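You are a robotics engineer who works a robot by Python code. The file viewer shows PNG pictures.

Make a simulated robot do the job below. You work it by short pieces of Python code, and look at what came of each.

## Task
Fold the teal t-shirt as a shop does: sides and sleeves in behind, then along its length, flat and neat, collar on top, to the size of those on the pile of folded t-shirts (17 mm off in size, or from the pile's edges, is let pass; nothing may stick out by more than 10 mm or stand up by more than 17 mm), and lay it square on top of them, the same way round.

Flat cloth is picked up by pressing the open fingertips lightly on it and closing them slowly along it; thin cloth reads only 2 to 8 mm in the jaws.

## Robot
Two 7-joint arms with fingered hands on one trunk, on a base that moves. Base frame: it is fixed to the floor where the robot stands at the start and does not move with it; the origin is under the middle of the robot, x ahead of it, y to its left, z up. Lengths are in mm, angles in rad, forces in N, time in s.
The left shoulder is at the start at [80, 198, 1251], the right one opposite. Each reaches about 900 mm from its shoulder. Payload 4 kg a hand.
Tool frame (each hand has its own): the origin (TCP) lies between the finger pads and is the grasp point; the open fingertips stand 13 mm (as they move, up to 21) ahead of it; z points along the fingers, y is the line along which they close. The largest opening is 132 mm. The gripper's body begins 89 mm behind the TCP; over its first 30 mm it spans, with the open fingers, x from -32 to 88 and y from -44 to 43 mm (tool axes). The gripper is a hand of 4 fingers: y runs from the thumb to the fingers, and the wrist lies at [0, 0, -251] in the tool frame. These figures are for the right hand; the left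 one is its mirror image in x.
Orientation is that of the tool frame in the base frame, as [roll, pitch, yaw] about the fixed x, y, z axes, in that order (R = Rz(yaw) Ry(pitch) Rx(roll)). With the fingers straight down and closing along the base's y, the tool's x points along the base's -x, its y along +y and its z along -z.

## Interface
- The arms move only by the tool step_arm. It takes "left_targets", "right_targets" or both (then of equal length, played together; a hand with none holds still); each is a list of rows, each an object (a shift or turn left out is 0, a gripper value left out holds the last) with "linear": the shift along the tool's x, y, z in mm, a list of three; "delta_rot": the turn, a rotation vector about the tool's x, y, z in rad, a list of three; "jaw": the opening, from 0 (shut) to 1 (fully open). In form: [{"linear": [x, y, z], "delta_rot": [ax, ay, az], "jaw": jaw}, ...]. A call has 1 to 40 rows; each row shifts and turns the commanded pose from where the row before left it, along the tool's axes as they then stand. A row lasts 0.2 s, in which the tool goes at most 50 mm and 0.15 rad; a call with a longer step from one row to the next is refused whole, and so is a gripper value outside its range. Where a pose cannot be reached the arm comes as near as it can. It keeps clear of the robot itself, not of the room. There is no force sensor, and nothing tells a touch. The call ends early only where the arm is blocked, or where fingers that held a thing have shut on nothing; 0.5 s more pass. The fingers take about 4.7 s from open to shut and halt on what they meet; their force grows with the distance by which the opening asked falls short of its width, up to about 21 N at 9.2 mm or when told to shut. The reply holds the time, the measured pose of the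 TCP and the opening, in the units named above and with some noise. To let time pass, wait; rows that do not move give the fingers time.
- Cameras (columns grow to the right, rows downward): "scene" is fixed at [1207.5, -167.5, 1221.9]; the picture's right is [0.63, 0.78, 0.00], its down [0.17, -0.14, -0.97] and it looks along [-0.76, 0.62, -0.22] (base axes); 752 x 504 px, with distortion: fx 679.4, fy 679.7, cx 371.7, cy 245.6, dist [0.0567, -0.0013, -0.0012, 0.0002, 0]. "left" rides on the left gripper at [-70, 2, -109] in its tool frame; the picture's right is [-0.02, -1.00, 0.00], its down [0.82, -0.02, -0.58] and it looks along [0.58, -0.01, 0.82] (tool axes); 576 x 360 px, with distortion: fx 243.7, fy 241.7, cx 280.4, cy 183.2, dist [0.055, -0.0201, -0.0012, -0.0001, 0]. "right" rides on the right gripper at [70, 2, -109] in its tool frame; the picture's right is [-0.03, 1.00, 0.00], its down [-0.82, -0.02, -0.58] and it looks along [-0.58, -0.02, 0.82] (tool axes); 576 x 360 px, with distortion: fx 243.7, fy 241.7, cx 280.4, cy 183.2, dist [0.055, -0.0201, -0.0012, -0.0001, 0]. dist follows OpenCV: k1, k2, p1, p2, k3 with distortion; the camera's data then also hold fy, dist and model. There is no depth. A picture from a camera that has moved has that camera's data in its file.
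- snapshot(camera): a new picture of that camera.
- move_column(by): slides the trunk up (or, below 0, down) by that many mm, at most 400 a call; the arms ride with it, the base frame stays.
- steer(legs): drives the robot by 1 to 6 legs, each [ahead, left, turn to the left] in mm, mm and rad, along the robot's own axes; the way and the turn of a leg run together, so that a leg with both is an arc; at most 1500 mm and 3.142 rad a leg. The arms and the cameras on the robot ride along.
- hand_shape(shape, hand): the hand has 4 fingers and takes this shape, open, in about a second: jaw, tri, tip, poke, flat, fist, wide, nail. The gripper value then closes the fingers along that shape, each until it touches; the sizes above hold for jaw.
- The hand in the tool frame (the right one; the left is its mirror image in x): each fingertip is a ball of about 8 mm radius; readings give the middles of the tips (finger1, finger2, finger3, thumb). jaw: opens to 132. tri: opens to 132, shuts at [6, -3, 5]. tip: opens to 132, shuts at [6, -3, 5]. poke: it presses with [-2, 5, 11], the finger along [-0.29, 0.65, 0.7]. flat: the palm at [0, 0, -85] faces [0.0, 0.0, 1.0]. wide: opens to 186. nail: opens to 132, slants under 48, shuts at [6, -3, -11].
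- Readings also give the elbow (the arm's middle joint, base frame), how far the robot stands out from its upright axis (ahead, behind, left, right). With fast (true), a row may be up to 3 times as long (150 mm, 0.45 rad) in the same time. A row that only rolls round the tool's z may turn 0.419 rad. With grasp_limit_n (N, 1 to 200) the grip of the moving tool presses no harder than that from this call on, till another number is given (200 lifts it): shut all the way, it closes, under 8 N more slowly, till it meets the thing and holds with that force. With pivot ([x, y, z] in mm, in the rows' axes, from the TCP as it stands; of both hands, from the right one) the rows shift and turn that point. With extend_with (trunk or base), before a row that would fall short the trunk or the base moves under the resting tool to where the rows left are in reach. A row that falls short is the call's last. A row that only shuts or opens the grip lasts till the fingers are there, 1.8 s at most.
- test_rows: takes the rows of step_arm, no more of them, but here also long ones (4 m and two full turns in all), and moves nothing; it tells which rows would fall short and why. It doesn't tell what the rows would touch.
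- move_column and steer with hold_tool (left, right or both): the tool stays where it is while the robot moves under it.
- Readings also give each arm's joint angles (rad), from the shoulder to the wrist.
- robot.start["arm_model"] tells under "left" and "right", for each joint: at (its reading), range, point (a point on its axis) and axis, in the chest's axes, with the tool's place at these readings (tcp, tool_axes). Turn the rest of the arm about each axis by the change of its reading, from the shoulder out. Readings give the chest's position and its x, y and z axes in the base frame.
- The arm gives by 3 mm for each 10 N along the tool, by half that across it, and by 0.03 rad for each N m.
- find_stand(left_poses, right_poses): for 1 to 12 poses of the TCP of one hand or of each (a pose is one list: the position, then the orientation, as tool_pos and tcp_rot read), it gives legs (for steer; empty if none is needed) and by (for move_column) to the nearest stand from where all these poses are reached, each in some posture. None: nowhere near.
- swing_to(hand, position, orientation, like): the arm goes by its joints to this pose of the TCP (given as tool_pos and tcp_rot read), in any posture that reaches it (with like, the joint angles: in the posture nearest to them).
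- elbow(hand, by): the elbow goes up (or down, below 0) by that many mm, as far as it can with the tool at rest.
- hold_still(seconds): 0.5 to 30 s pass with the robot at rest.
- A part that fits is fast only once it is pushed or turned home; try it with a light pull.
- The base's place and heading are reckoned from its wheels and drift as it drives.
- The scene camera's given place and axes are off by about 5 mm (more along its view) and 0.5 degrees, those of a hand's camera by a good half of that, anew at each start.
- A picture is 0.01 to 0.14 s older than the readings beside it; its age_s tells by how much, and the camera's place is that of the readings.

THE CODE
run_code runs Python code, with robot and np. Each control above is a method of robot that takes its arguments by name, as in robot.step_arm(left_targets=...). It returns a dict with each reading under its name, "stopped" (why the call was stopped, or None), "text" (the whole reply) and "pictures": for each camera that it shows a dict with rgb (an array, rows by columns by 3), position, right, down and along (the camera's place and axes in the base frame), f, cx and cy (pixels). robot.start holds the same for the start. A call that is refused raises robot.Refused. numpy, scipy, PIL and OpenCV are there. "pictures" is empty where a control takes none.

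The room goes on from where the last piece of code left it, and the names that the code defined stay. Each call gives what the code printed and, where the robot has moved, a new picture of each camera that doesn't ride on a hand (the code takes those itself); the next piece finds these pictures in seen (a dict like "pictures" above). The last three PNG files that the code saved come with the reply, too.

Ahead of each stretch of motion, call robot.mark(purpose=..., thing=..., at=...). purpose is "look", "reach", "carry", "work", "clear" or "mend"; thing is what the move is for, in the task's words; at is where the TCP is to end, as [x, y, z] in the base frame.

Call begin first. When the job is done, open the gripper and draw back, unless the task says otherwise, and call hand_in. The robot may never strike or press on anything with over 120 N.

Request:
begin()

```text
The code runs in /workdir/runs/start0.
t: 0.0
left_tool_pos: [462.9, 433.4, 986.3]
left_tcp_rot: [3.142, 0.0, 3.142]
left_width: 131.7
left_shape: jaw
left_fingertips: [[-18.1, 73.8, 4.8], [18.1, 73.9, 4.8], [17.9, -74.0, 5.2], [-17.8, -74.3, 5.2]]
left_joint angles: [0.553, -0.038, 1.672, 0.421, 1.264, -2.826, 2.281]
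left_elbow: [215.0, 281.0, 1130.0]
right_tool_pos: [633.5, 60.3, 1083.7]
right_tcp_rot: [3.142, -0.002, -3.142]
right_width: 131.7
right_shape: jaw
right_fingertips: [[17.8, 73.9, 5.5], [-17.8, 74.6, 4.8], [-18.1, -74.1, 5.1], [18.7, -73.8, 5.1]]
right_joint angles: [-0.436, 1.155, 0.609, 0.208, 2.084, 2.592, 0.949]
right_elbow: [362.0, -66.0, 1251.1]
trunk travel left (down, up): [-660.0, 180.0]
robot x, y, heading: [3.2, 0.4, -0.005]
stands out: [690.0, 280.0, 520.0, 290.0]
chest position: [3.7, 1.9, 1250.7]
chest axes: [[1.0, 0.0, -0.003], [0.0, 1.0, -0.0015], [0.003, 0.0015, 1.0]]
at 0 s; pictures: scene
```

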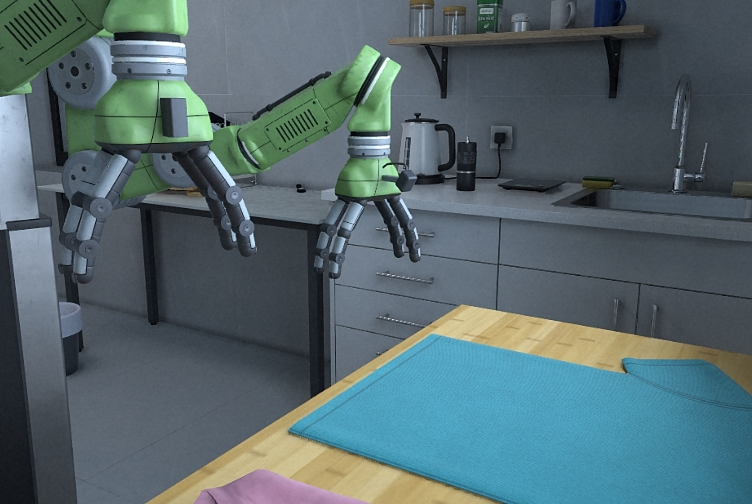

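```python
from PIL import Image
import json
print({k:v for k,v in robot.start.items() if k not in('pictures','text')})
def save(p,name,s=2):
    im=Image.fromarray(p['rgb']); im=im.resize((im.width*s,im.height*s),Image.LANCZOS); im.save(name)
P={}
for c in ['left','right','scene']:
    r=robot.snapshot(camera=c)
    p=r['pictures'][c]; P[c]=p
    print(c,{k:v for k,v in p.items() if k!='rgb'})
    save(p,c+'.png')
```

```text
{'stopped': None, 't': 0.0, 'left_tool_pos': [462.9, 433.4, 986.3], 'left_tcp_rot': [3.142, 0.0, 3.142], 'left_width': 131.7, 'left_shape': 'jaw', 'left_fingertips': [[-18.1, 73.8, 4.8], [18.1, 73.9, 4.8], [17.9, -74.0, 5.2], [-17.8, -74.3, 5.2]], 'left_joint angles': [0.553, -0.038, 1.672, 0.421, 1.264, -2.826, 2.281], 'left_elbow': [215.0, 281.0, 1130.0], 'right_tool_pos': [633.5, 60.3, 1083.7], 'right_tcp_rot': [3.142, -0.002, -3.142], 'right_width': 131.7, 'right_shape': 'jaw', 'right_fingertips': [[17.8, 73.9, 5.5], [-17.8, 74.6, 4.8], [-18.1, -74.1, 5.1], [18.7, -73.8, 5.1]], 'right_joint angles': [-0.436, 1.155, 0.609, 0.208, 2.084, 2.592, 0.949], 'right_elbow': [362.0, -66.0, 1251.1], 'trunk travel left (down, up)': [-660.0, 180.0], 'robot x, y, heading': [3.2, 0.4, -0.005], 'stands out': [690.0, 280.0, 520.0, 290.0], 'chest position': [3.7, 1.9, 1250.7], 'chest axes': [[1.0, 0.0, -0.003], [0.0, 1.0, -0.0015], [0.003, 0.0015, 1.0]], 'arm_model': {'left': {'at': [0.55257, -0.03857, 1.67237, 0.42132, 1.26275, -2.82639, 2.2808], 'range': [[-1.8675, 1.8675], [-1.15192, 2.16421], [-0.45379, 1.65806], [0.03491, 2.56563], [-2.86234, 2.86234], [-2.86234, 2.86234], [-3.00197, 3.00197]], 'point': [[76.0, 195.5, 100.7], [76.3, 195.7, 0.7], [71.3, 192.5, -167.2], [211.9, 279.2, -120.1], [299.7, 333.4, -106.2], [455.7, 429.6, -9.0], [456.1, 429.8, -79.0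]], 'axis': [[-0.003, -0.0015, 1.0], [0.5249, -0.8512, 0.0003], [0.5249, -0.8512, 0.0003], [0.5249, -0.8512, 0.0003], [-0.7519, -0.4638, -0.4686], [-0.5675, -0.6582, 0.4947], [-0.0056, -0.0035, 1.0]], 'slides': [False, False, False, False, False, False, False], 'tcp': [457.1, 430.5, -260.3], 'tool_axes': [[-1.0, 0.0005, -0.0056], [0.0005, 1.0, 0.0035], [0.0056, 0.0035, -1.0]]}, 'right': {'at': [-0.43581, 1.15593, 0.60895, 0.20769, 2.08392, 2.59199, 0.94946], 'range': [[-1.8675, 1.8675], [-1.15192, 2.16421], [-0.45379, 1.65806], [0.03491, 2.56563], [-2.86234, 2.86234], [-2.86234, 2.86234], [-3.00197, 3.00197]], 'point': [[76.0, -199.5, 100.1], [76.3, -199.4, 0.1], [215.8, -134.4, -67.1], [358.7, -67.9, 1.2], [452.9, -24.0, 6.5], [625.8, 56.5, 88.3], [626.1, 56.7, 18.3]], 'axis': [[0.003, 0.0015, -1.0], [0.4222, -0.9065, -0.0001], [0.4222, -0.9065, -0.0001], [0.4222, -0.9065, -0.0001], [0.8331, 0.388, 0.3942], [0.5068, 0.705, -0.4962], [0.005, 0.0021, -1.0]], 'slides': [False, False, False, False, False, False, False], 'tcp': [627.0, 57.0, -163.0], 'tool_axes': [[-1.0, 0.0005, -0.005], [0.0005, 1.0, 0.0021], [0.005, 0.0021, -1.0]]}}}
left {'position': array([ 532.6,  435.6, 1095.7]), 'right': array([ 2.520e-02, -9.997e-01, -3.000e-04]), 'down': array([-0.816 , -0.0207,  0.5777]), 'along': array([-0.5776, -0.0143, -0.8163]), 'f': 243.7, 'cx': 280.4, 'cy': 183.2, 'fy': 241.7, 'dist': array([ 0.055 , -0.0201, -0.0012, -0.0001,  0.    ]), 'model': 'radial', 'age_s': 0.041}
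right {'position': array([ 563.9,   62. , 1192.2]), 'right': array([ 0.0254,  0.9997, -0.0013]), 'down': array([ 0.8166, -0.0201,  0.5768]), 'along': array([ 0.5766, -0.0157, -0.8169]), 'f': 243.7, 'cx': 280.4, 'cy': 183.2, 'fy': 241.7, 'dist': array([ 0.055 , -0.0201, -0.0012, -0.0001,  0.    ]), 'model': 'radial', 'age_s': 0.047}
scene {'position': array([1207.5, -167.5, 1221.9]), 'right': array([0.6311, 0.7757, 0.    ]), 'down': array([ 0.1732, -0.1409, -0.9748]), 'along': array([-0.7562,  0.6151, -0.2233]), 'f': 679.4, 'cx': 371.7, 'cy': 245.6, 'fy': 679.7, 'dist': array([ 0.0567, -0.0013, -0.0012,  0.0002,  0.    ]), 'model': 'radial', 'age_s': 0.086}
at 0 s; pictures: left.png, right.png, scene.png
```

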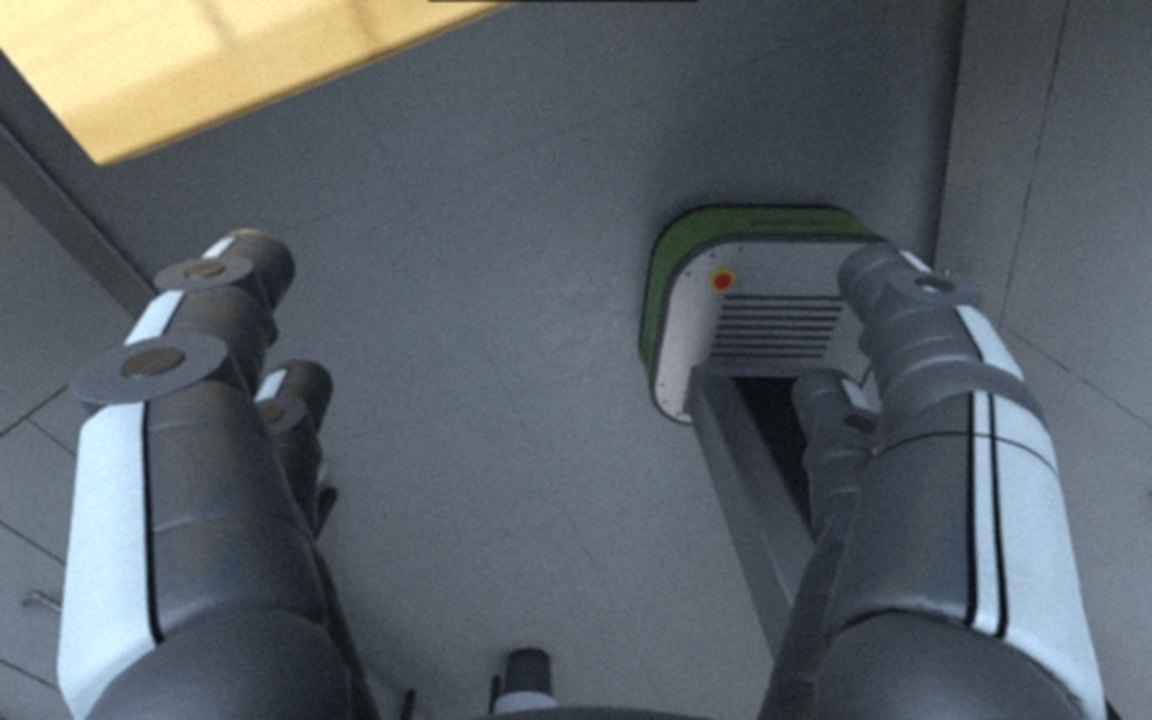

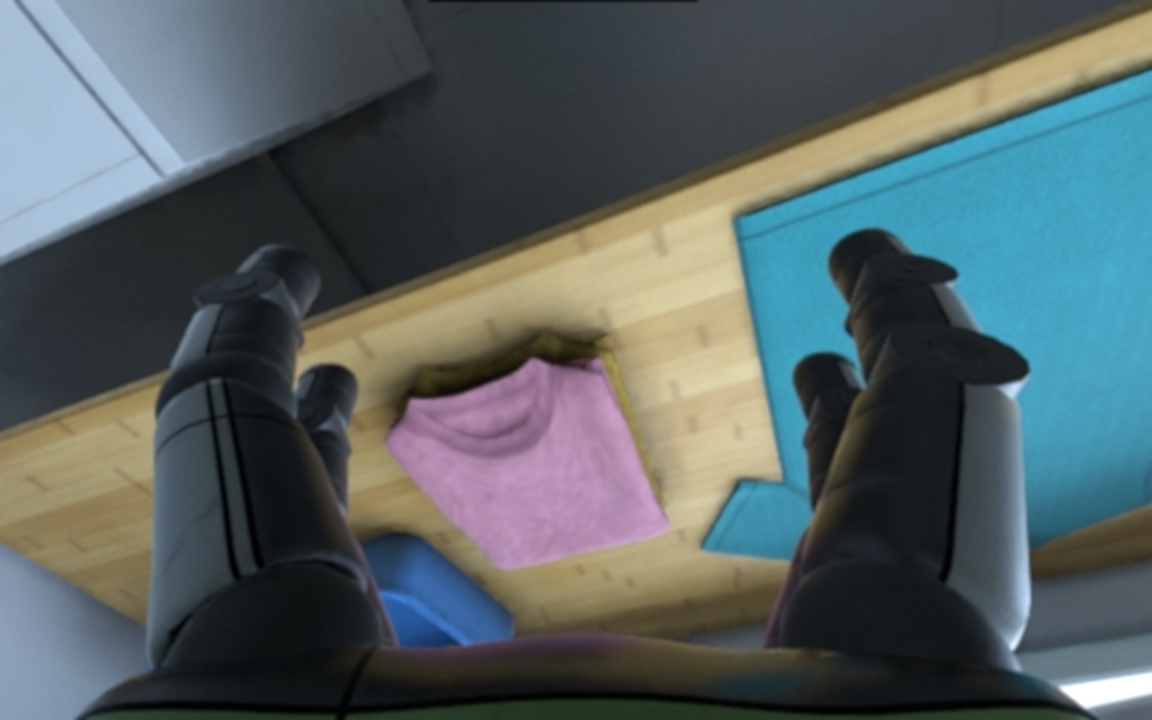

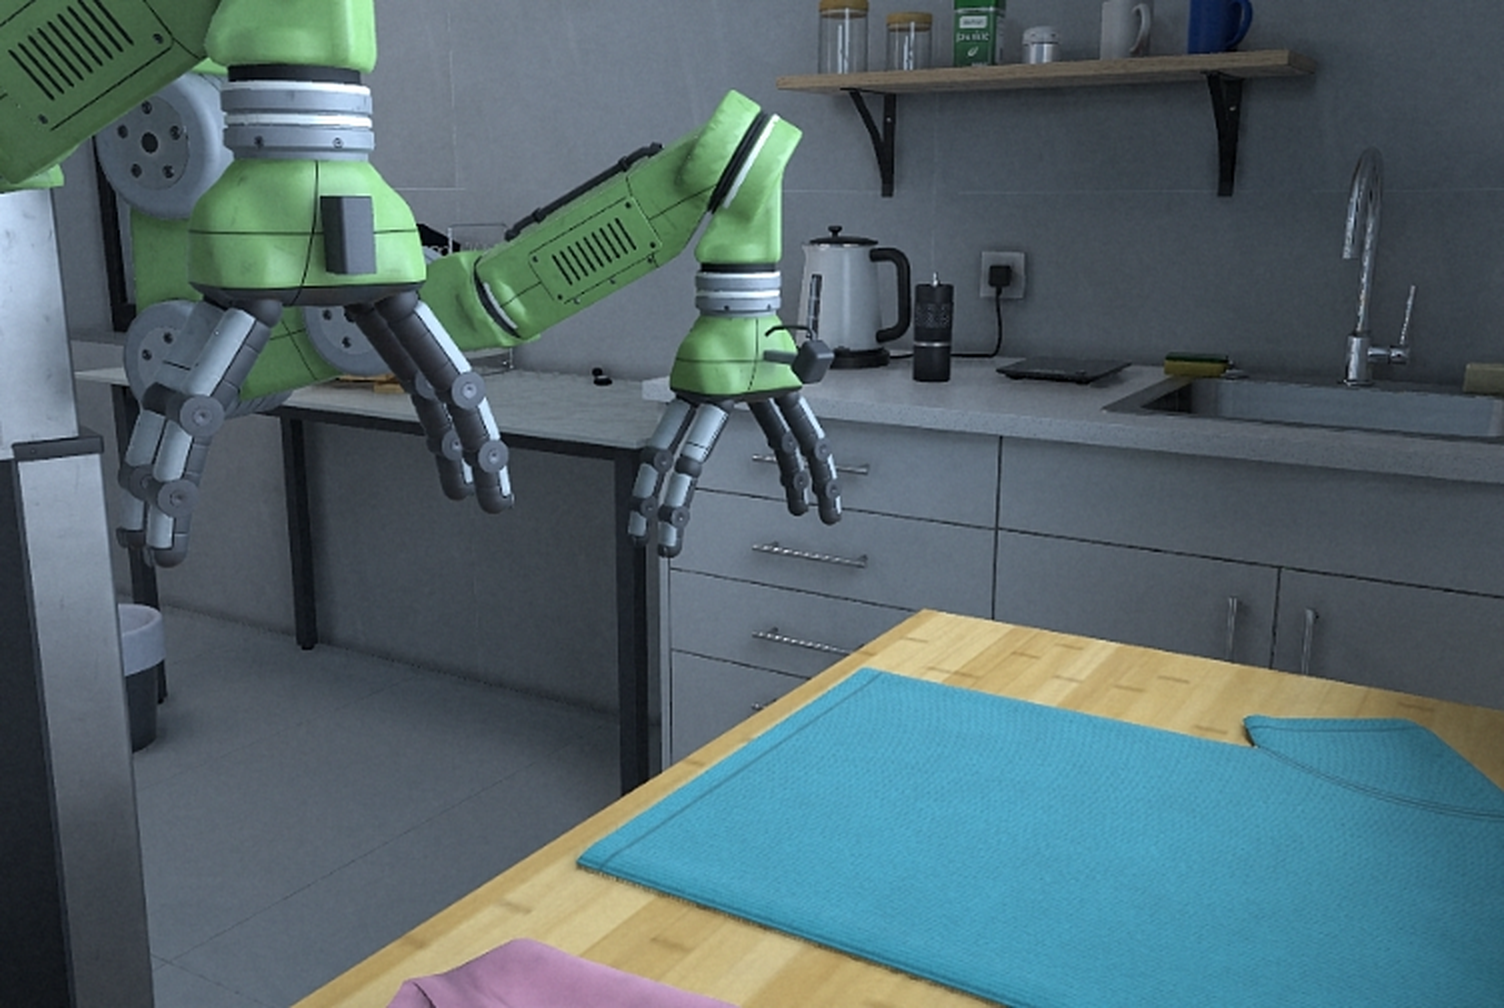

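```python
import cv2
from scipy.spatial.transform import Rotation as Rot
np.set_printoptions(precision=1,suppress=True,linewidth=160)
def Kd(p):
    return np.array([[p['f'],0,p['cx']],[0,p['fy'],p['cy']],[0,0,1.]]),np.array(p['dist'],float)
def Rc(p):
    M=np.array([p['right'],p['down'],p['along']],float)
    U,S,Vt=np.linalg.svd(M); return U@Vt
def ray(p,uv):
    K,d=Kd(p)
    n=cv2.undistortPoints(np.array([[uv]],float),K,d)[0,0]
    v=Rc(p).T@np.array([n[0],n[1],1.]); return np.array(p['position'],float),v/np.linalg.norm(v)
def onz(p,uv,z):
    o,v=ray(p,uv); return o+v*(z-o[2])/v[2]
def proj(p,X):
    X=np.atleast_2d(np.array(X,float)); K,d=Kd(p)
    Y=(X-np.array(p['position']))@Rc(p).T
    x=Y[:,0]/Y[:,2]; y=Y[:,1]/Y[:,2]; r2=x*x+y*y
    f=1+d[0]*r2+d[1]*r2**2+d[4]*r2**3
    xd=x*f+2*d[2]*x*y+d[3]*(r2+2*x*x); yd=y*f+d[2]*(r2+2*y*y)+2*d[3]*x*y
    uv=np.stack([K[0,0]*xd+K[0,2],K[1,1]*yd+K[1,2]],1)
    uv[(Y[:,2]<=0)|(r2>3.2)]=-1e4
    return uv
def tri(obs):
    A=np.zeros((3,3));b=np.zeros(3);rs=[]
    for p,uv in obs:
        o,v=ray(p,uv);M=np.eye(3)-np.outer(v,v);A+=M;b+=M@o;rs.append((o,M))
    X=np.linalg.solve(A,b); return X,[round(float(np.linalg.norm(M@(X-o))),1) for o,M in rs]
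def crop(p,box,name,s=6):
    im=Image.fromarray(p['rgb']).crop(box); im=im.resize((im.width*s,im.height*s),Image.BICUBIC); im.save(name)
print('hem R',tri([(P['scene'],(288.5,431)),(P['right'],(367,108.5))]))
print('table corner',tri([(P['scene'],(462,304.5)),(P['left'],(50,82))]))
print('pink',tri([(P['scene'],(260,469.5)),(P['right'],(300,179))]))
print('pink',tri([(P['scene'],(203,490)),(P['right'],(266,179))]))
crop(P['right'],(170,140,400,300),'a.png',5)
crop(P['scene'],(140,400,400,504),'b.png',5)
```

```text
hem R (array([666.8, 165.7, 886.4]), [1.4, 1.4])
table corner (array([476. , 620.2, 879.9]), [1.7, 1.7])
pink (array([753. ,  83.4, 914.8]), [0.4, 0.4])
pink (array([751.1,  35.4, 915.2]), [1.8, 1.8])
at 0 s; pictures: a.png, b.png
```

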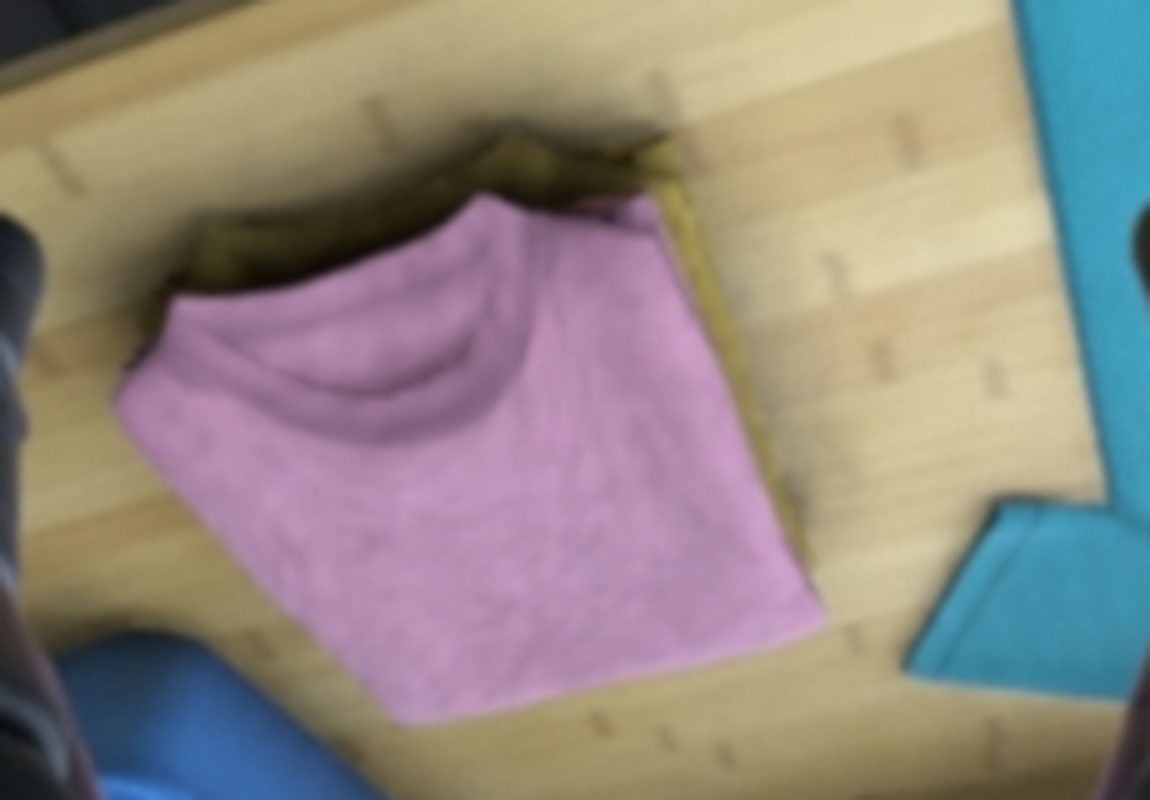

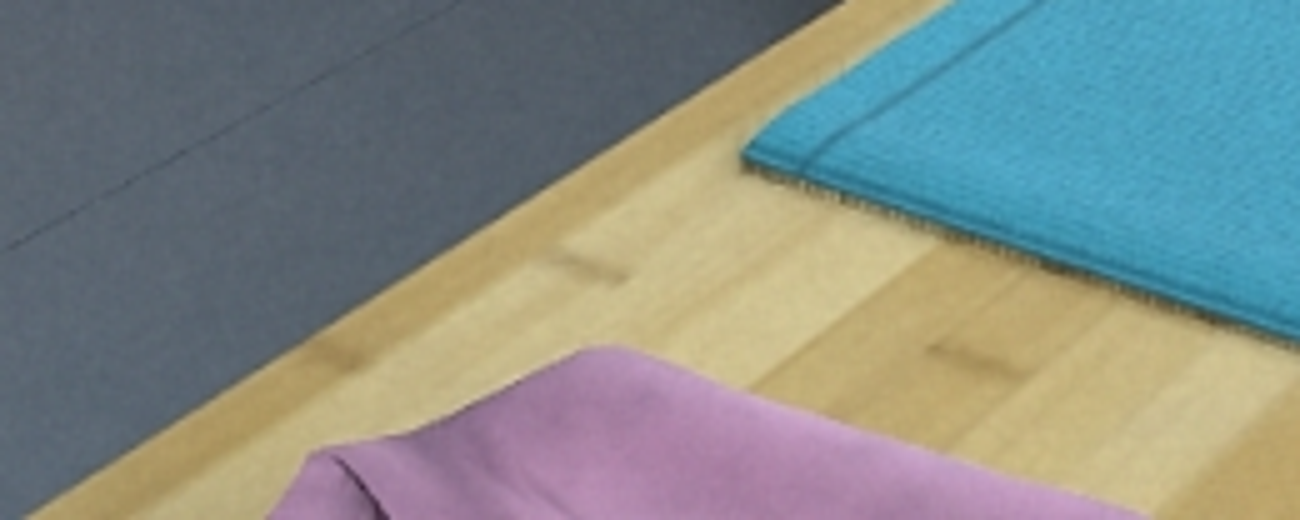

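```python
from PIL import ImageDraw
ZT=880
e=[onz(P['scene'],uv,ZT) for uv in [(462,304.5),(309,400),(144,504)]]+[onz(P['right'],uv,ZT) for uv in [(0,218),(200,146),(400,71),(570,5)]]+[onz(P['left'],uv,ZT) for uv in [(50,82),(250,2)]]
e=np.array(e);print(e)
c=np.polyfit(e[:,1],e[:,0],1);print(c,np.arctan(-c[0]))
def ortho(p,z,org,ang,ur,vr,s=1.0,grid=50,name=None):
    # u: away from robot (up in the image), v: left
    U=np.array([np.cos(ang),np.sin(ang)]);V=np.array([-np.sin(ang),np.cos(ang)])
    us=np.arange(ur[1],ur[0],-1/s);vs=np.arange(vr[1],vr[0],-1/s)
    uu,vv=np.meshgrid(us,vs,indexing='ij')
    X=np.stack([org[0]+uu*U[0]+vv*V[0],org[1]+uu*U[1]+vv*V[1],np.full(uu.shape,float(z))],-1).reshape(-1,3)
    uv=proj(p,X).reshape(uu.shape+(2,)).astype(np.float32)
    im=cv2.remap(p['rgb'],uv[...,0],uv[...,1],cv2.INTER_CUBIC)
    I=Image.fromarray(im)
    if grid:
        d=ImageDraw.Draw(I,'RGBA')
        for u in np.arange(np.ceil(ur[0]/grid)*grid,ur[1],grid):
            y=(ur[1]-u)*s;d.line([(0,y),(I.width,y)],fill=(255,255,255,70));d.text((2,y),str(int(u)),fill=(255,0,0,255))
        for v in np.arange(np.ceil(vr[0]/grid)*grid,vr[1],grid):
            x=(vr[1]-v)*s;d.line([(x,0),(x,I.height)],fill=(255,255,255,70));d.text((x+2,2),str(int(v)),fill=(255,0,0,255))
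    if name:I.save(name)
    return I
ang=np.arctan(-c[0])
ortho(P['right'],884,(0,0),ang,(550,1500),(-800,500),name='a.png')
ortho(P['scene'],884,(0,0),ang,(550,1500),(-800,500),name='b.png')
```

```text
[[ 477.   616.9  880. ]
 [ 610.9  226.5  880. ]
 [ 685.4    9.8  880. ]
 [ 845.6 -417.1  880. ]
 [ 717.   -55.4  880. ]
 [ 627.   199.1  880. ]
 [ 570.5  353.5  880. ]
 [ 476.7  622.   880. ]
 [ 535.2  456.9  880. ]]
[ -0.4 695.3] 0.3401403721815195
at 0 s; pictures: a.png, b.png
```

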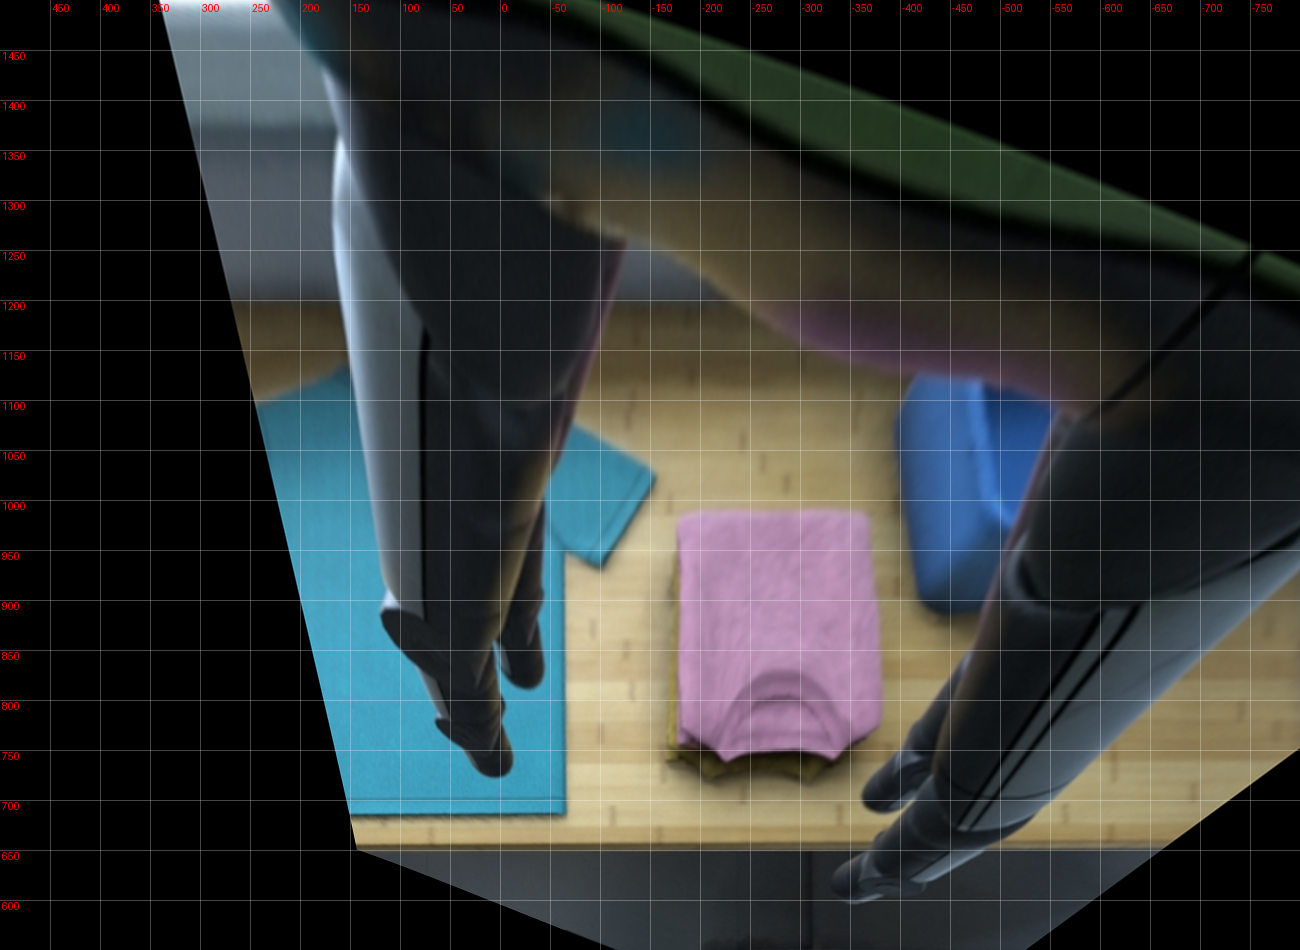

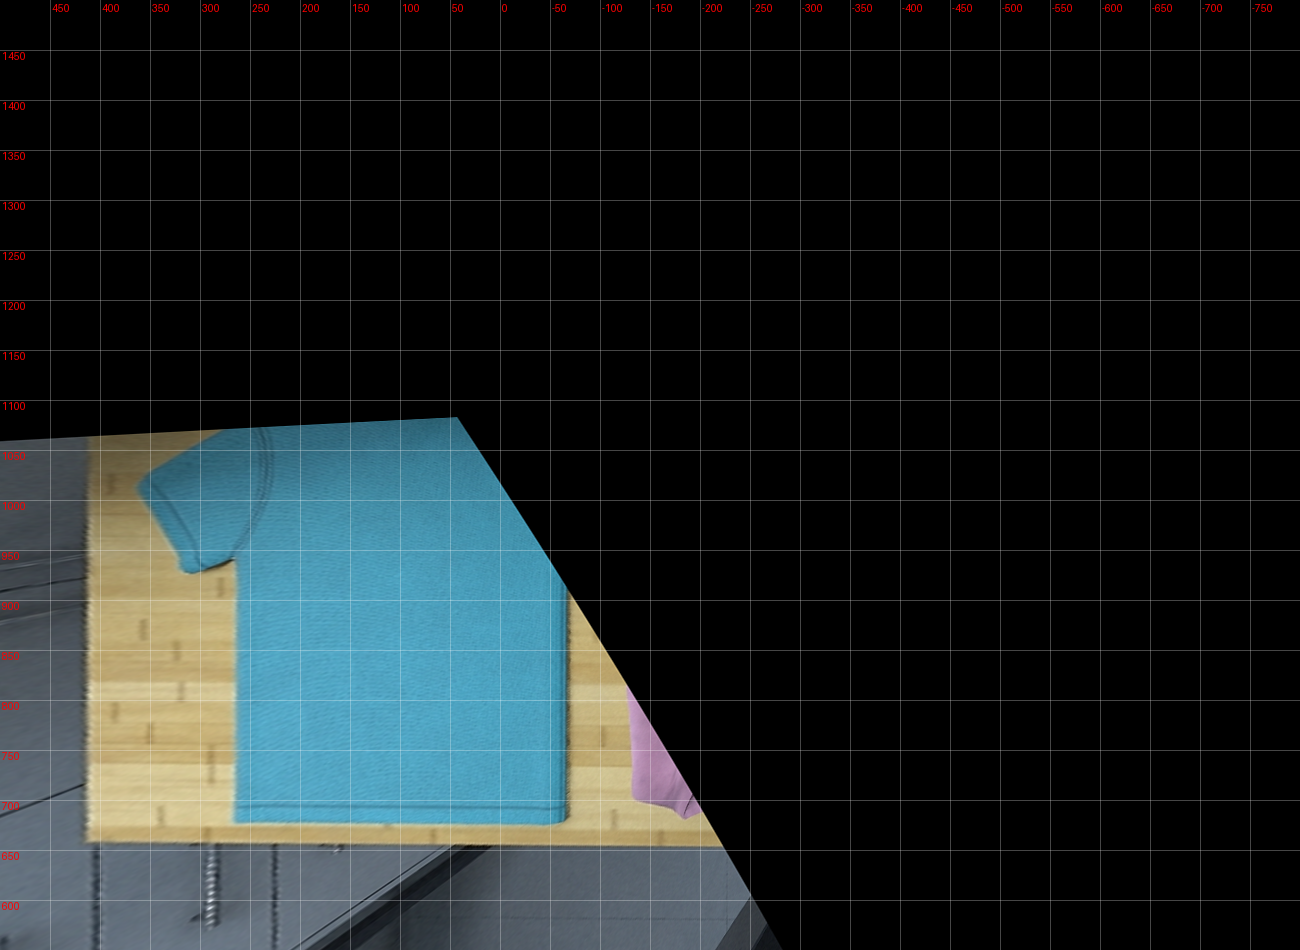

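```python
ANG=0.340
ortho(P['left'],0,(0,0),ANG,(-700,1200),(-900,1300),s=0.5,grid=100,name='a.png')
ortho(P['right'],0,(0,0),ANG,(-200,1700),(-1500,700),s=0.5,grid=100,name='b.png')
ortho(P['scene'],0,(0,0),ANG,(-700,1200),(-400,1800),s=0.5,grid=100,name='c.png')
AM=robot.start['arm_model']
def fk(h,q,full=False):
    m=AM[h];R=np.eye(3);t=np.zeros(3);pts=[];axs=[]
    for i in range(7):
        a=np.array(m['axis'][i]);a=a/np.linalg.norm(a);p=np.array(m['point'][i])
        pts.append(R@p+t);axs.append(R@a)
        Ri=Rot.from_rotvec(a*(q[i]-m['at'][i])).as_matrix()
        t=R@(p-Ri@p)+t;R=R@Ri
    tcp=R@np.array(m['tcp'])+t;T=R@np.array(m['tool_axes']).T
    return (tcp,T,np.array(pts),np.array(axs)) if full else (tcp,T)
for h in AM:
    pts=np.array(AM[h]['point']);print(np.linalg.norm(np.diff(pts,axis=0),axis=1))
```

```text
[100.  168.  171.8 104.1 207.5  70. ]
[100.  167.9 171.8 104.1 207.5  70. ]
at 0 s; pictures: a.png, b.png, c.png
```

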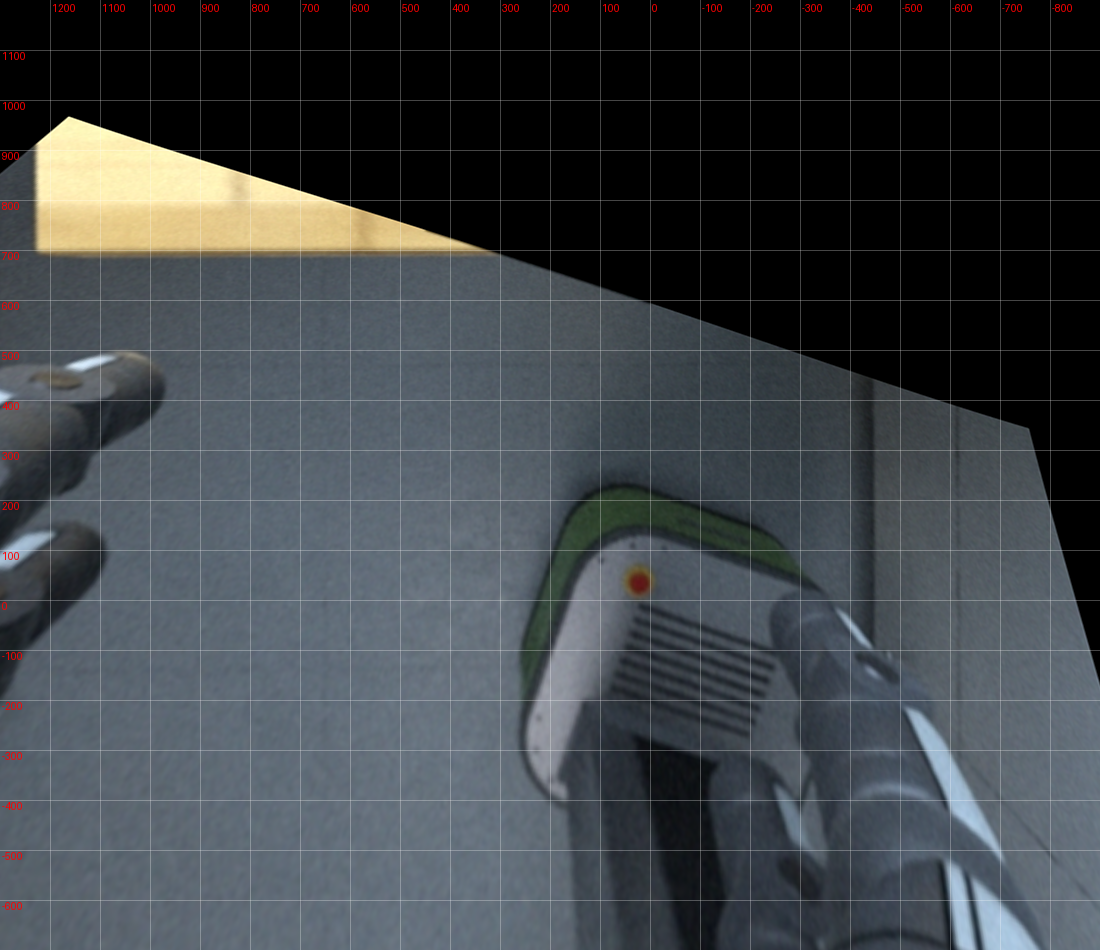

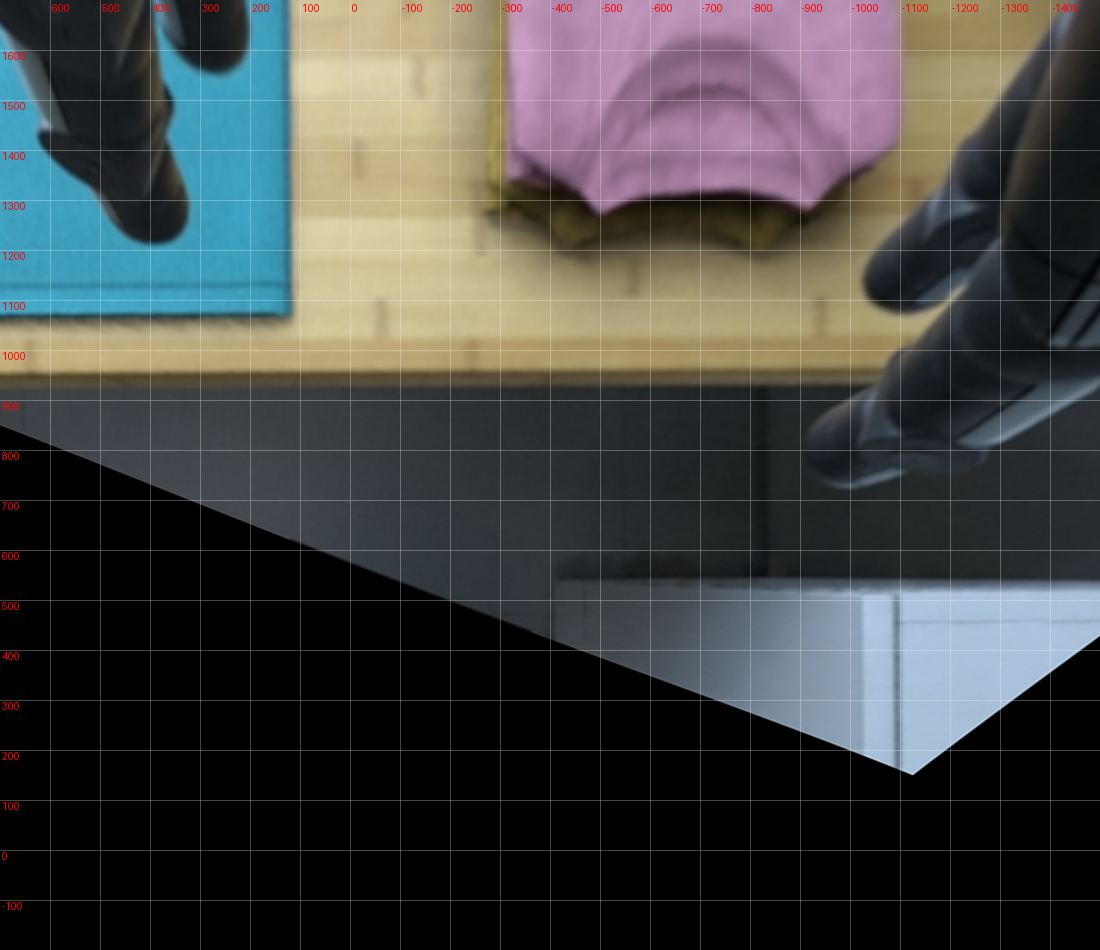

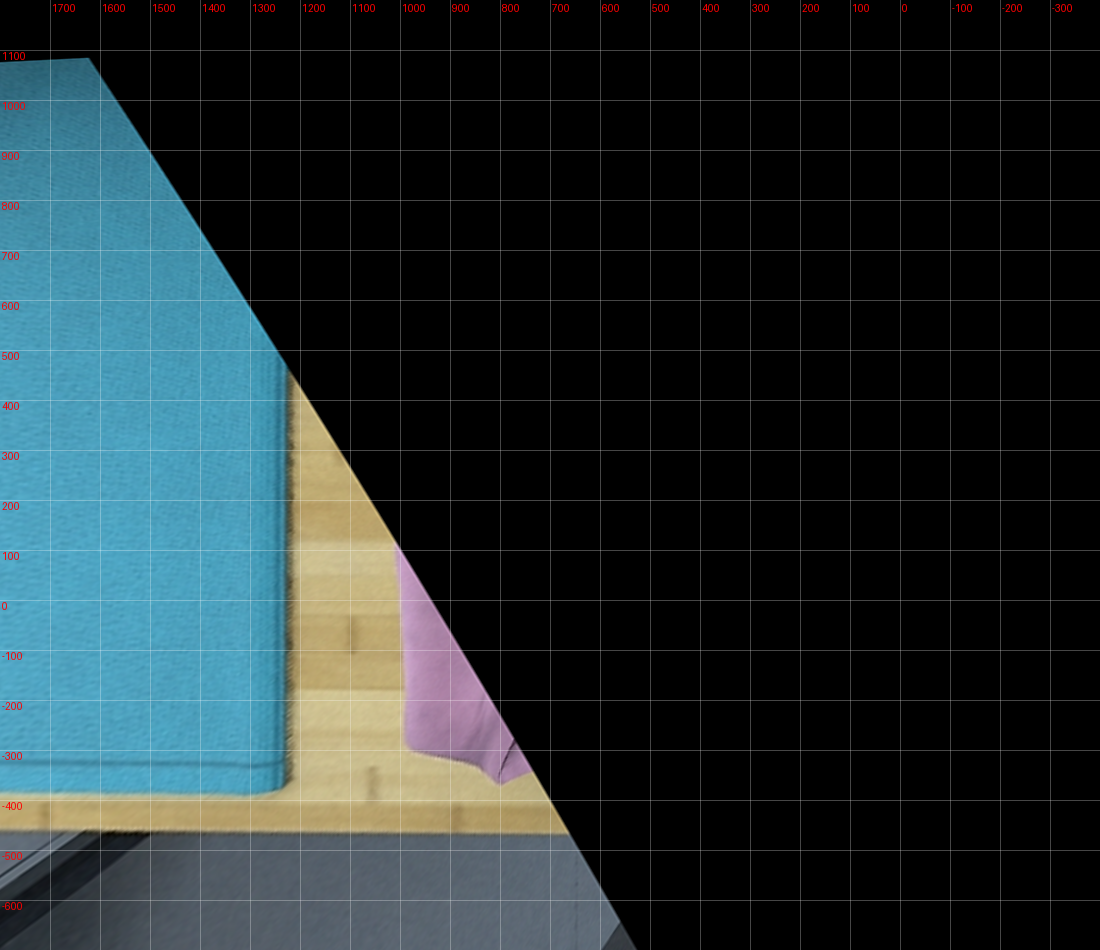

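```python
from scipy.optimize import least_squares
def Rz(a): return Rot.from_rotvec([0,0,a]).as_matrix()
def Rx(a): return Rot.from_rotvec([a,0,0]).as_matrix()
def Ry(a): return Rot.from_rotvec([0,a,0]).as_matrix()
RD=np.diag([-1.,1,-1])
def ori(yaw,tv=0,tu=0):
    # table frame; tv: wrist leans to +v ; tu: wrist leans to +u
    return Rx(-tv)@Ry(tu)@Rz(yaw)@RD
def ik(h,p,R,q0,it=60):
    rng=np.array(AM[h]['range']);q=np.clip(np.array(q0,float),rng[:,0]+.02,rng[:,1]-.02)
    for i in range(it):
        t,T,pts,ax=fk(h,q,True)
        e=np.r_[(p-t)/300,Rot.from_matrix(R@T.T).as_rotvec()]
        if np.linalg.norm(e)<2e-3:break
        J=np.vstack([np.cross(ax,t-pts).T/300,ax.T])
        w=np.ones(7)
        for k in range(3):
            Jw=J*w;dq=w*(Jw.T@np.linalg.solve(Jw@Jw.T+2e-3*np.eye(6),e))
            bad=((q+dq>rng[:,1]-.02)&(dq>0)|(q+dq<rng[:,0]+.02)&(dq<0))&(w>0.5)
            if not bad.any():break
            w[bad]=0.05
        n=np.abs(dq).max()
        if n>.4:dq*=.4/n
        q=np.clip(q+dq,rng[:,0]+.02,rng[:,1]-.02)
    return q,np.linalg.norm(e)
def chain(h,q):
    t,T,pts,ax=fk(h,q,True)
    P_=[pts[1],pts[2],pts[3],pts[5],t-T[:,2]*100,t]
    rad=[60,60,42,42,25]
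    S=[];Rr=[]
    for a,b,r in zip(P_[:-1],P_[1:],rad):
        for s in np.linspace(0,1,7):S.append(a+(b-a)*s);Rr.append(r)
    return np.array(S),np.array(Rr)
def evalstand(u0,v0,hd,zc,seq,verbose=False):
    Rb=Rz(hd);o=np.array([u0,v0,zc])
    q={'left':[0,.8,.8,.5,1.26,-2.4,1.2],'right':[0,.8,.8,.5,2.0,2.4,-.5]}
    worst=0;cl=1e9;low=1e9
    for st in seq:
        C={}
        for h in st:
            p,R=st[h];q[h],e=ik(h,Rb.T@(np.array(p)-o),Rb.T@R,q[h]);worst=max(worst,e);C[h]=chain(h,q[h])
            if verbose:print(h,np.array2string(q[h],precision=2),round(e,3))
        d=np.linalg.norm(C['left'][0][:,None]-C['right'][0][None],axis=2)-C['left'][1][:,None]-C['right'][1][None]
        cl=min(cl,d.min())
        if worst>.03 and not verbose:break
    return worst,cl
def sideseq(sg,far,t0,t1):
    near='right' if far=='left' else 'left';Y={'left':-np.pi/2,'right':np.pi/2};seq=[]
    for s in np.linspace(0,1,5):
        tv=sg*(t0+(t1-t0)*s)
        seq.append({far:((1008,100+sg*(90+135*np.cos(np.pi*s)),905+110*np.sin(np.pi*s)),ori(Y[far],tv)),near:((720,100+sg*(90+60*np.cos(np.pi*s)),905+45*np.sin(np.pi*s)),ori(Y[near],tv))})
    return seq
import time,itertools
t=time.time()
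for sg,far,vs,hs in[(1,'left',[200,300,400],[0,-.34,-.7]),(-1,'right',[-80,0,100],[0,.34,.6]),(-1,'left',[0,100,200],[-.34,-.7])]:
    res=[]
    for u0,v0,hd,zc in itertools.product([380,450],vs,hs,[1250,1400]):
        w,cl=evalstand(u0,v0,hd,zc,sideseq(sg,far,.6,-.7))
        if w<.02:res.append((round(cl),u0,v0,hd,zc))
    print(sg,far,sorted(res)[::-1][:12],time.time()-t)
```

```text
1 left [] 0.8547341823577881
-1 right [(-73, 380, 0, 0.6, 1250), (-89, 380, 100, 0.34, 1250), (-90, 450, 0, 0.6, 1400), (-97, 450, 100, 0.34, 1400)] 1.5282032489776611
-1 left [] 2.026540756225586
at 0 s; pictures: none, as the robot has not moved
```

```python
print(evalstand(400,300,-.34,1250,sideseq(1,'left',.6,-.7),True))
print(evalstand(400,300,-.34,1250,sideseq(1,'left',0,0),True))
print(evalstand(400,-50,.34,1250,sideseq(-1,'right',0,0),True))
```

```text
left [ 0.36  0.03  1.09  0.8   1.53 -2.38  1.08] 0.0
right [-1.11 -0.18  1.64  0.18  1.37  2.84 -0.67] 0.081
left [ 0.12  0.17  1.32  0.6   1.42 -2.67  1.48] 0.0
right [-0.93 -0.54  1.64  0.82  1.57  2.84 -0.84] 0.152
left [-0.2   0.6   1.1   0.31  1.16 -2.77  1.73] 0.0
right [-0.62 -0.76  1.64  1.21  1.9   2.84 -0.98] 0.108
left [-0.43  1.55 -0.25  0.32  0.61 -2.37  1.61] 0.025
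right [-0.24 -0.81  1.64  1.23  2.29  2.84 -1.17] 0.034
left [-0.54  1.23 -0.    0.32  0.46 -2.42  1.7 ] 0.28
right [ 0.02 -0.71  1.51  1.11  2.61  2.84 -1.33] 0.0
(np.float64(0.2796151751225752), np.float64(-20.1923535696548))
left [ 0.06  0.14  1.11  0.73  1.09 -2.63  1.37] 0.002
right [-0.82 -0.58  1.56  1.07  1.87  2.84 -0.79] 0.0
left [-0.01  0.27  1.3   0.46  1.24 -2.8   1.59] 0.001
right [-0.77 -0.66  1.64  1.08  1.85  2.84 -0.86] 0.071
left [-0.18  0.56  1.13  0.33  1.19 -2.74  1.7 ] 0.002
right [-0.66 -0.76  1.64  1.19  1.84  2.84 -0.98] 0.121
left [-0.32  0.85  0.63  0.45  0.99 -2.5   1.65] 0.0
right [-0.53 -0.81  1.64  1.24  1.85  2.84 -1.1 ] 0.087
left [-0.37  1.02  0.21  0.52  0.76 -2.17  1.47] 0.0
right [-0.48 -0.79  1.63  1.21  1.87  2.83 -1.13] 0.002
(np.float64(0.12141462807936951), np.float64(35.351829009477854))
right [ 0.16  0.06  1.23  0.67  2.09  2.59 -0.87] 0.002
left [-0.93 -0.48  1.54  0.96  1.21 -2.76  1.8 ] 0.001
right [ 0.08  0.19  1.42  0.44  1.9   2.8  -0.97] 0.001
left [-0.89 -0.53  1.64  0.96  1.29 -2.84  1.84] 0.046
right [-0.1   0.43  1.3   0.3   1.92  2.77 -0.77] 0.001
left [-0.79 -0.66  1.64  1.09  1.3  -2.84  1.75] 0.108
right [-0.26  0.66  0.83  0.5   2.03  2.65 -0.51] 0.0
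left [-0.67 -0.74  1.64  1.17  1.29 -2.84  1.62] 0.08
right [-0.31  0.78  0.4   0.69  2.24  2.38 -0.25] 0.0
left [-0.62 -0.74  1.61  1.18  1.28 -2.84  1.56] 0.0
(np.float64(0.10842254877389976), np.float64(16.1906816800211))
at 0 s; pictures: none, as the robot has not moved
```

```python
for zc in [1150,1250,1300,1350,1400,1430]:
    out=[]
    for z in [900,1000]:
        ok=[]
        for r in range(150,720,20):
            q,e=ik('right',np.array([76+r,-199,z-zc]),ori(np.pi/2),[0,.3,1.,.5,2.0,2.4,-.5],100)
            if e<.005:ok.append(r)
        out.append((z,ok[0],ok[-1],len(ok)) if ok else None)
    print(zc,out)
t=time.time()
for t0,t1 in[(.5,-.6),(.35,-.45)]:
  for sg,far,vs,hs in[(1,'left',[150,250,350,450],[0,-.34,-.7,-1.]),(-1,'right',[-80,0,100],[0,.34,.6,.9]),(-1,'left',[0,100,200],[-.34,-.7,-1.])]:
    res=[]
    for u0,v0,hd,zc in itertools.product([330,390,450],vs,hs,[1300,1360,1420]):
        w,cl=evalstand(u0,v0,hd,zc,sideseq(sg,far,t0,t1))
        if w<.02:res.append((round(cl),u0,v0,hd,zc))
    print(t0,sg,far,sorted(res)[::-1][:10],time.time()-t)
```

```text
1150 [(900, 470, 630, 9), (1000, 550, 630, 5)]
1250 [(900, 250, 630, 20), (1000, 470, 630, 9)]
1300 [(900, 150, 630, 25), (1000, 430, 630, 11)]
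1350 [(900, 150, 610, 24), (1000, 250, 630, 20)]
1400 [(900, 150, 590, 23), (1000, 150, 630, 25)]
1430 [(900, 150, 570, 22), (1000, 150, 610, 24)]
0.5 1 left [(-57, 450, 350, -1.0, 1360), (-59, 390, 250, -0.7, 1300), (-77, 450, 250, -0.7, 1360), (-78, 450, 250, -1.0, 1360), (-81, 390, 250, -1.0, 1360), (-83, 450, 150, -0.34, 1300), (-84, 390, 150, -0.34, 1300), (-90, 330, 150, -0.7, 1300), (-94, 330, 250, -1.0, 1300), (-97, 390, 150, -0.7, 1300)] 3.3545408248901367
0.5 -1 right [(-30, 450, -80, 0.6, 1300), (-53, 450, 0, 0.34, 1300), (-65, 390, -80, 0.9, 1300), (-76, 390, 0, 0.6, 1300), (-81, 450, 100, 0.6, 1360), (-81, 450, 0, 0.6, 1420), (-81, 390, -80, 0.9, 1360), (-85, 390, 100, 0.6, 1300), (-87, 450, 100, 0.9, 1360), (-87, 390, 0, 0.6, 1360)] 5.38419508934021
0.5 -1 left [(-44, 450, 200, -1.0, 1300), (-52, 450, 200, -1.0, 1360), (-65, 390, 100, -0.7, 1300), (-76, 390, 100, -1.0, 1420), (-78, 450, 100, -0.7, 1360), (-78, 450, 100, -1.0, 1360), (-80, 450, 100, -1.0, 1420), (-81, 450, 0, -1.0, 1360), (-81, 390, 100, -1.0, 1360), (-84, 450, 100, -0.7, 1420)] 6.726611375808716
0.35 1 left [(30, 450, 350, -0.7, 1300), (-2, 450, 250, -0.34, 1300), (-14, 390, 350, -1.0, 1300), (-28, 450, 350, -1.0, 1360), (-30, 390, 350, -1.0, 1360), (-41, 450, 350, -1.0, 1420), (-42, 390, 250, -0.7, 1300), (-48, 450, 150, 0, 1300), (-53, 390, 250, -0.7, 1360), (-56, 450, 250, -0.7, 1360)] 9.585389852523804
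0.35 -1 right [(-8, 450, -80, 0.6, 1300), (-19, 450, -80, 0.6, 1360), (-34, 450, 0, 0.34, 1300), (-45, 450, 0, 0.34, 1360), (-47, 330, -80, 0.9, 1300), (-48, 390, -80, 0.9, 1300), (-59, 390, -80, 0.9, 1360), (-60, 390, 0, 0.6, 1300), (-61, 330, 0, 0.6, 1300), (-66, 450, -80, 0.9, 1360)] 11.377521514892578
0.35 -1 left [(-12, 390, 200, -1.0, 1300), (-14, 450, 200, -1.0, 1300), (-26, 450, 200, -1.0, 1360), (-36, 450, 200, -1.0, 1420), (-39, 390, 100, -0.7, 1300), (-52, 390, 100, -0.7, 1360), (-54, 450, 100, -0.7, 1360), (-63, 390, 0, -0.34, 1300), (-65, 390, 0, -0.34, 1360), (-67, 450, 100, -0.7, 1420)] 12.470637083053589
at 0 s; pictures: none, as the robot has not moved
```

```python
def sideseq(sg,far,f0,f1,n0,n1,ntu=0):
    near='right' if far=='left' else 'left';Y={'left':-np.pi/2,'right':np.pi/2};seq=[]
    for s in np.linspace(0,1,5):
        seq.append({far:((1008,100+sg*(90+120*np.cos(np.pi*s)-10*s),900+15*s+100*np.sin(np.pi*s)),ori(Y[far],sg*(f0+(f1-f0)*s))),near:((720,100+sg*(90+65*np.cos(np.pi*s)+15),895+15*s+40*np.sin(np.pi*s)),ori(Y[near],sg*(n0+(n1-n0)*s),ntu*s))})
    return seq
t=time.time()
for par in[(.6,-.3,-.1,-.8),(.6,0,-.1,-.8),(-.1,-.6,-.1,-.8)]:
  for sg,far,vs,hs in[(1,'left',[100,170,240,310],[.2,0,-.34,-.7]),(-1,'right',[-80,-10,50,100,170],[-.2,0,.34,.6]),(-1,'left',[0,100,200],[-.34,-.7,-1.])]:
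    res=[]
    for u0,v0,hd,zc in itertools.product([350,400,450],vs,hs,[1300,1350,1400]):
        w,cl=evalstand(u0,v0,hd,zc,sideseq(sg,far,*par))
        if w<.02:res.append((round(cl),u0,v0,hd,zc))
    print(par,sg,far,sorted(res)[::-1][:14],round(time.time()-t))
```

```text
(0.6, -0.3, -0.1, -0.8) 1 left [(70, 350, 310, -0.7, 1300), (67, 400, 310, -0.7, 1350), (66, 400, 310, -0.7, 1300), (65, 450, 310, -0.7, 1400), (64, 450, 310, -0.7, 1350), (62, 400, 240, -0.34, 1300), (60, 450, 310, -0.7, 1300), (57, 450, 240, -0.34, 1300), (16, 400, 240, -0.7, 1300), (5, 450, 240, -0.7, 1300)] 3
(0.6, -0.3, -0.1, -0.8) -1 right [(86, 450, -80, 0.34, 1350), (83, 450, -80, 0.34, 1300), (61, 350, -80, 0.6, 1300), (59, 400, -80, 0.6, 1350), (57, 400, -80, 0.6, 1300), (53, 450, -80, 0.6, 1350), (53, 450, -80, 0.6, 1300), (45, 400, -10, 0.34, 1350), (44, 400, -10, 0.34, 1300), (39, 450, -10, 0.34, 1350), (38, 450, -10, 0.34, 1300), (34, 450, 50, 0, 1350), (32, 450, 50, 0, 1300), (23, 350, -10, 0.6, 1350)] 6
(0.6, -0.3, -0.1, -0.8) -1 left [(-72, 450, 0, -0.7, 1400), (-72, 400, 100, -1.0, 1400), (-78, 450, 100, -1.0, 1400), (-84, 450, 0, -1.0, 1400), (-84, 400, 100, -1.0, 1350), (-85, 450, 0, -0.7, 1350), (-85, 450, 0, -1.0, 1350), (-88, 350, 100, -1.0, 1350), (-90, 400, 0, -0.7, 1300), (-92, 450, 100, -1.0, 1350), (-94, 400, 0, -0.7, 1350), (-95, 450, 100, -0.7, 1350), (-96, 450, 0, -0.34, 1350), (-96, 400, 100, -1.0, 1300)] 7
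(0.6, 0, -0.1, -0.8) 1 left [(114, 450, 310, -0.34, 1400), (111, 400, 310, -0.34, 1350), (109, 450, 310, -0.34, 1350), (108, 400, 310, -0.34, 1300), (105, 450, 310, -0.34, 1300), (94, 450, 240, 0, 1400), (91, 450, 240, 0, 1350), (87, 450, 240, 0, 1300), (70, 350, 310, -0.7, 1300), (68, 350, 240, -0.34, 1300), (67, 400, 310, -0.7, 1350), (66, 400, 310, -0.7, 1300), (65, 450, 310, -0.7, 1400), (64, 450, 310, -0.7, 1350)] 10
(0.6, 0, -0.1, -0.8) -1 right [(86, 450, -80, 0.34, 1350), (84, 400, -80, 0.34, 1300), (83, 450, -80, 0.34, 1300), (76, 450, -10, -0.2, 1300), (66, 450, -10, 0, 1300), (61, 350, -80, 0.6, 1300), (59, 400, -80, 0.6, 1350), (57, 400, -80, 0.6, 1300), (53, 450, -80, 0.6, 1350), (53, 450, -80, 0.6, 1300), (49, 350, -10, 0.34, 1300), (45, 400, -10, 0.34, 1350), (44, 400, -10, 0.34, 1300), (43, 450, 50, -0.2, 1300)] 13
(0.6, 0, -0.1, -0.8) -1 left [(-63, 400, 100, -1.0, 1400), (-69, 450, 0, -0.7, 1400), (-72, 450, 100, -1.0, 1400), (-77, 450, 100, -0.7, 1350), (-77, 450, 0, -1.0, 1400), (-80, 400, 100, -1.0, 1350), (-81, 350, 100, -1.0, 1350), (-85, 450, 0, -1.0, 1350), (-86, 450, 0, -0.7, 1350), (-90, 400, 0, -0.7, 1300), (-90, 350, 100, -1.0, 1300), (-91, 450, 100, -1.0, 1350), (-91, 450, 0, -0.34, 1350), (-93, 400, 0, -0.7, 1350)] 14
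(-0.1, -0.6, -0.1, -0.8) 1 left [(22, 450, 310, -0.7, 1300), (-33, 400, 240, -0.7, 1300)] 17
(-0.1, -0.6, -0.1, -0.8) -1 right [(17, 450, -80, 0.6, 1300), (-9, 450, -10, 0.34, 1300), (-26, 450, -10, 0.6, 1400), (-30, 450, -10, 0.6, 1350), (-34, 400, -10, 0.6, 1350), (-37, 400, -10, 0.6, 1300), (-42, 450, 50, 0.34, 1400), (-44, 400, 50, 0.34, 1350), (-46, 450, 50, 0.34, 1350), (-50, 450, 50, 0.34, 1300), (-50, 400, 50, 0.34, 1300), (-56, 450, 100, 0, 1300), (-62, 350, 170, 0.34, 1400), (-68, 400, 50, 0.6, 1400)] 20
(-0.1, -0.6, -0.1, -0.8) -1 left [(-3, 450, 200, -0.34, 1350), (-33, 450, 200, -0.7, 1300), (-35, 400, 200, -0.7, 1400), (-37, 450, 200, -0.7, 1400), (-38, 400, 200, -0.7, 1300), (-42, 450, 200, -0.7, 1350), (-42, 400, 100, -0.34, 1400), (-42, 350, 200, -0.7, 1350), (-44, 350, 200, -0.7, 1300), (-45, 400, 200, -0.7, 1350), (-52, 350, 200, -1.0, 1400), (-55, 450, 100, -0.34, 1400), (-61, 400, 200, -1.0, 1400), (-67, 400, 100, -0.34, 1350)] 21
at 0 s; pictures: none, as the robot has not moved
```

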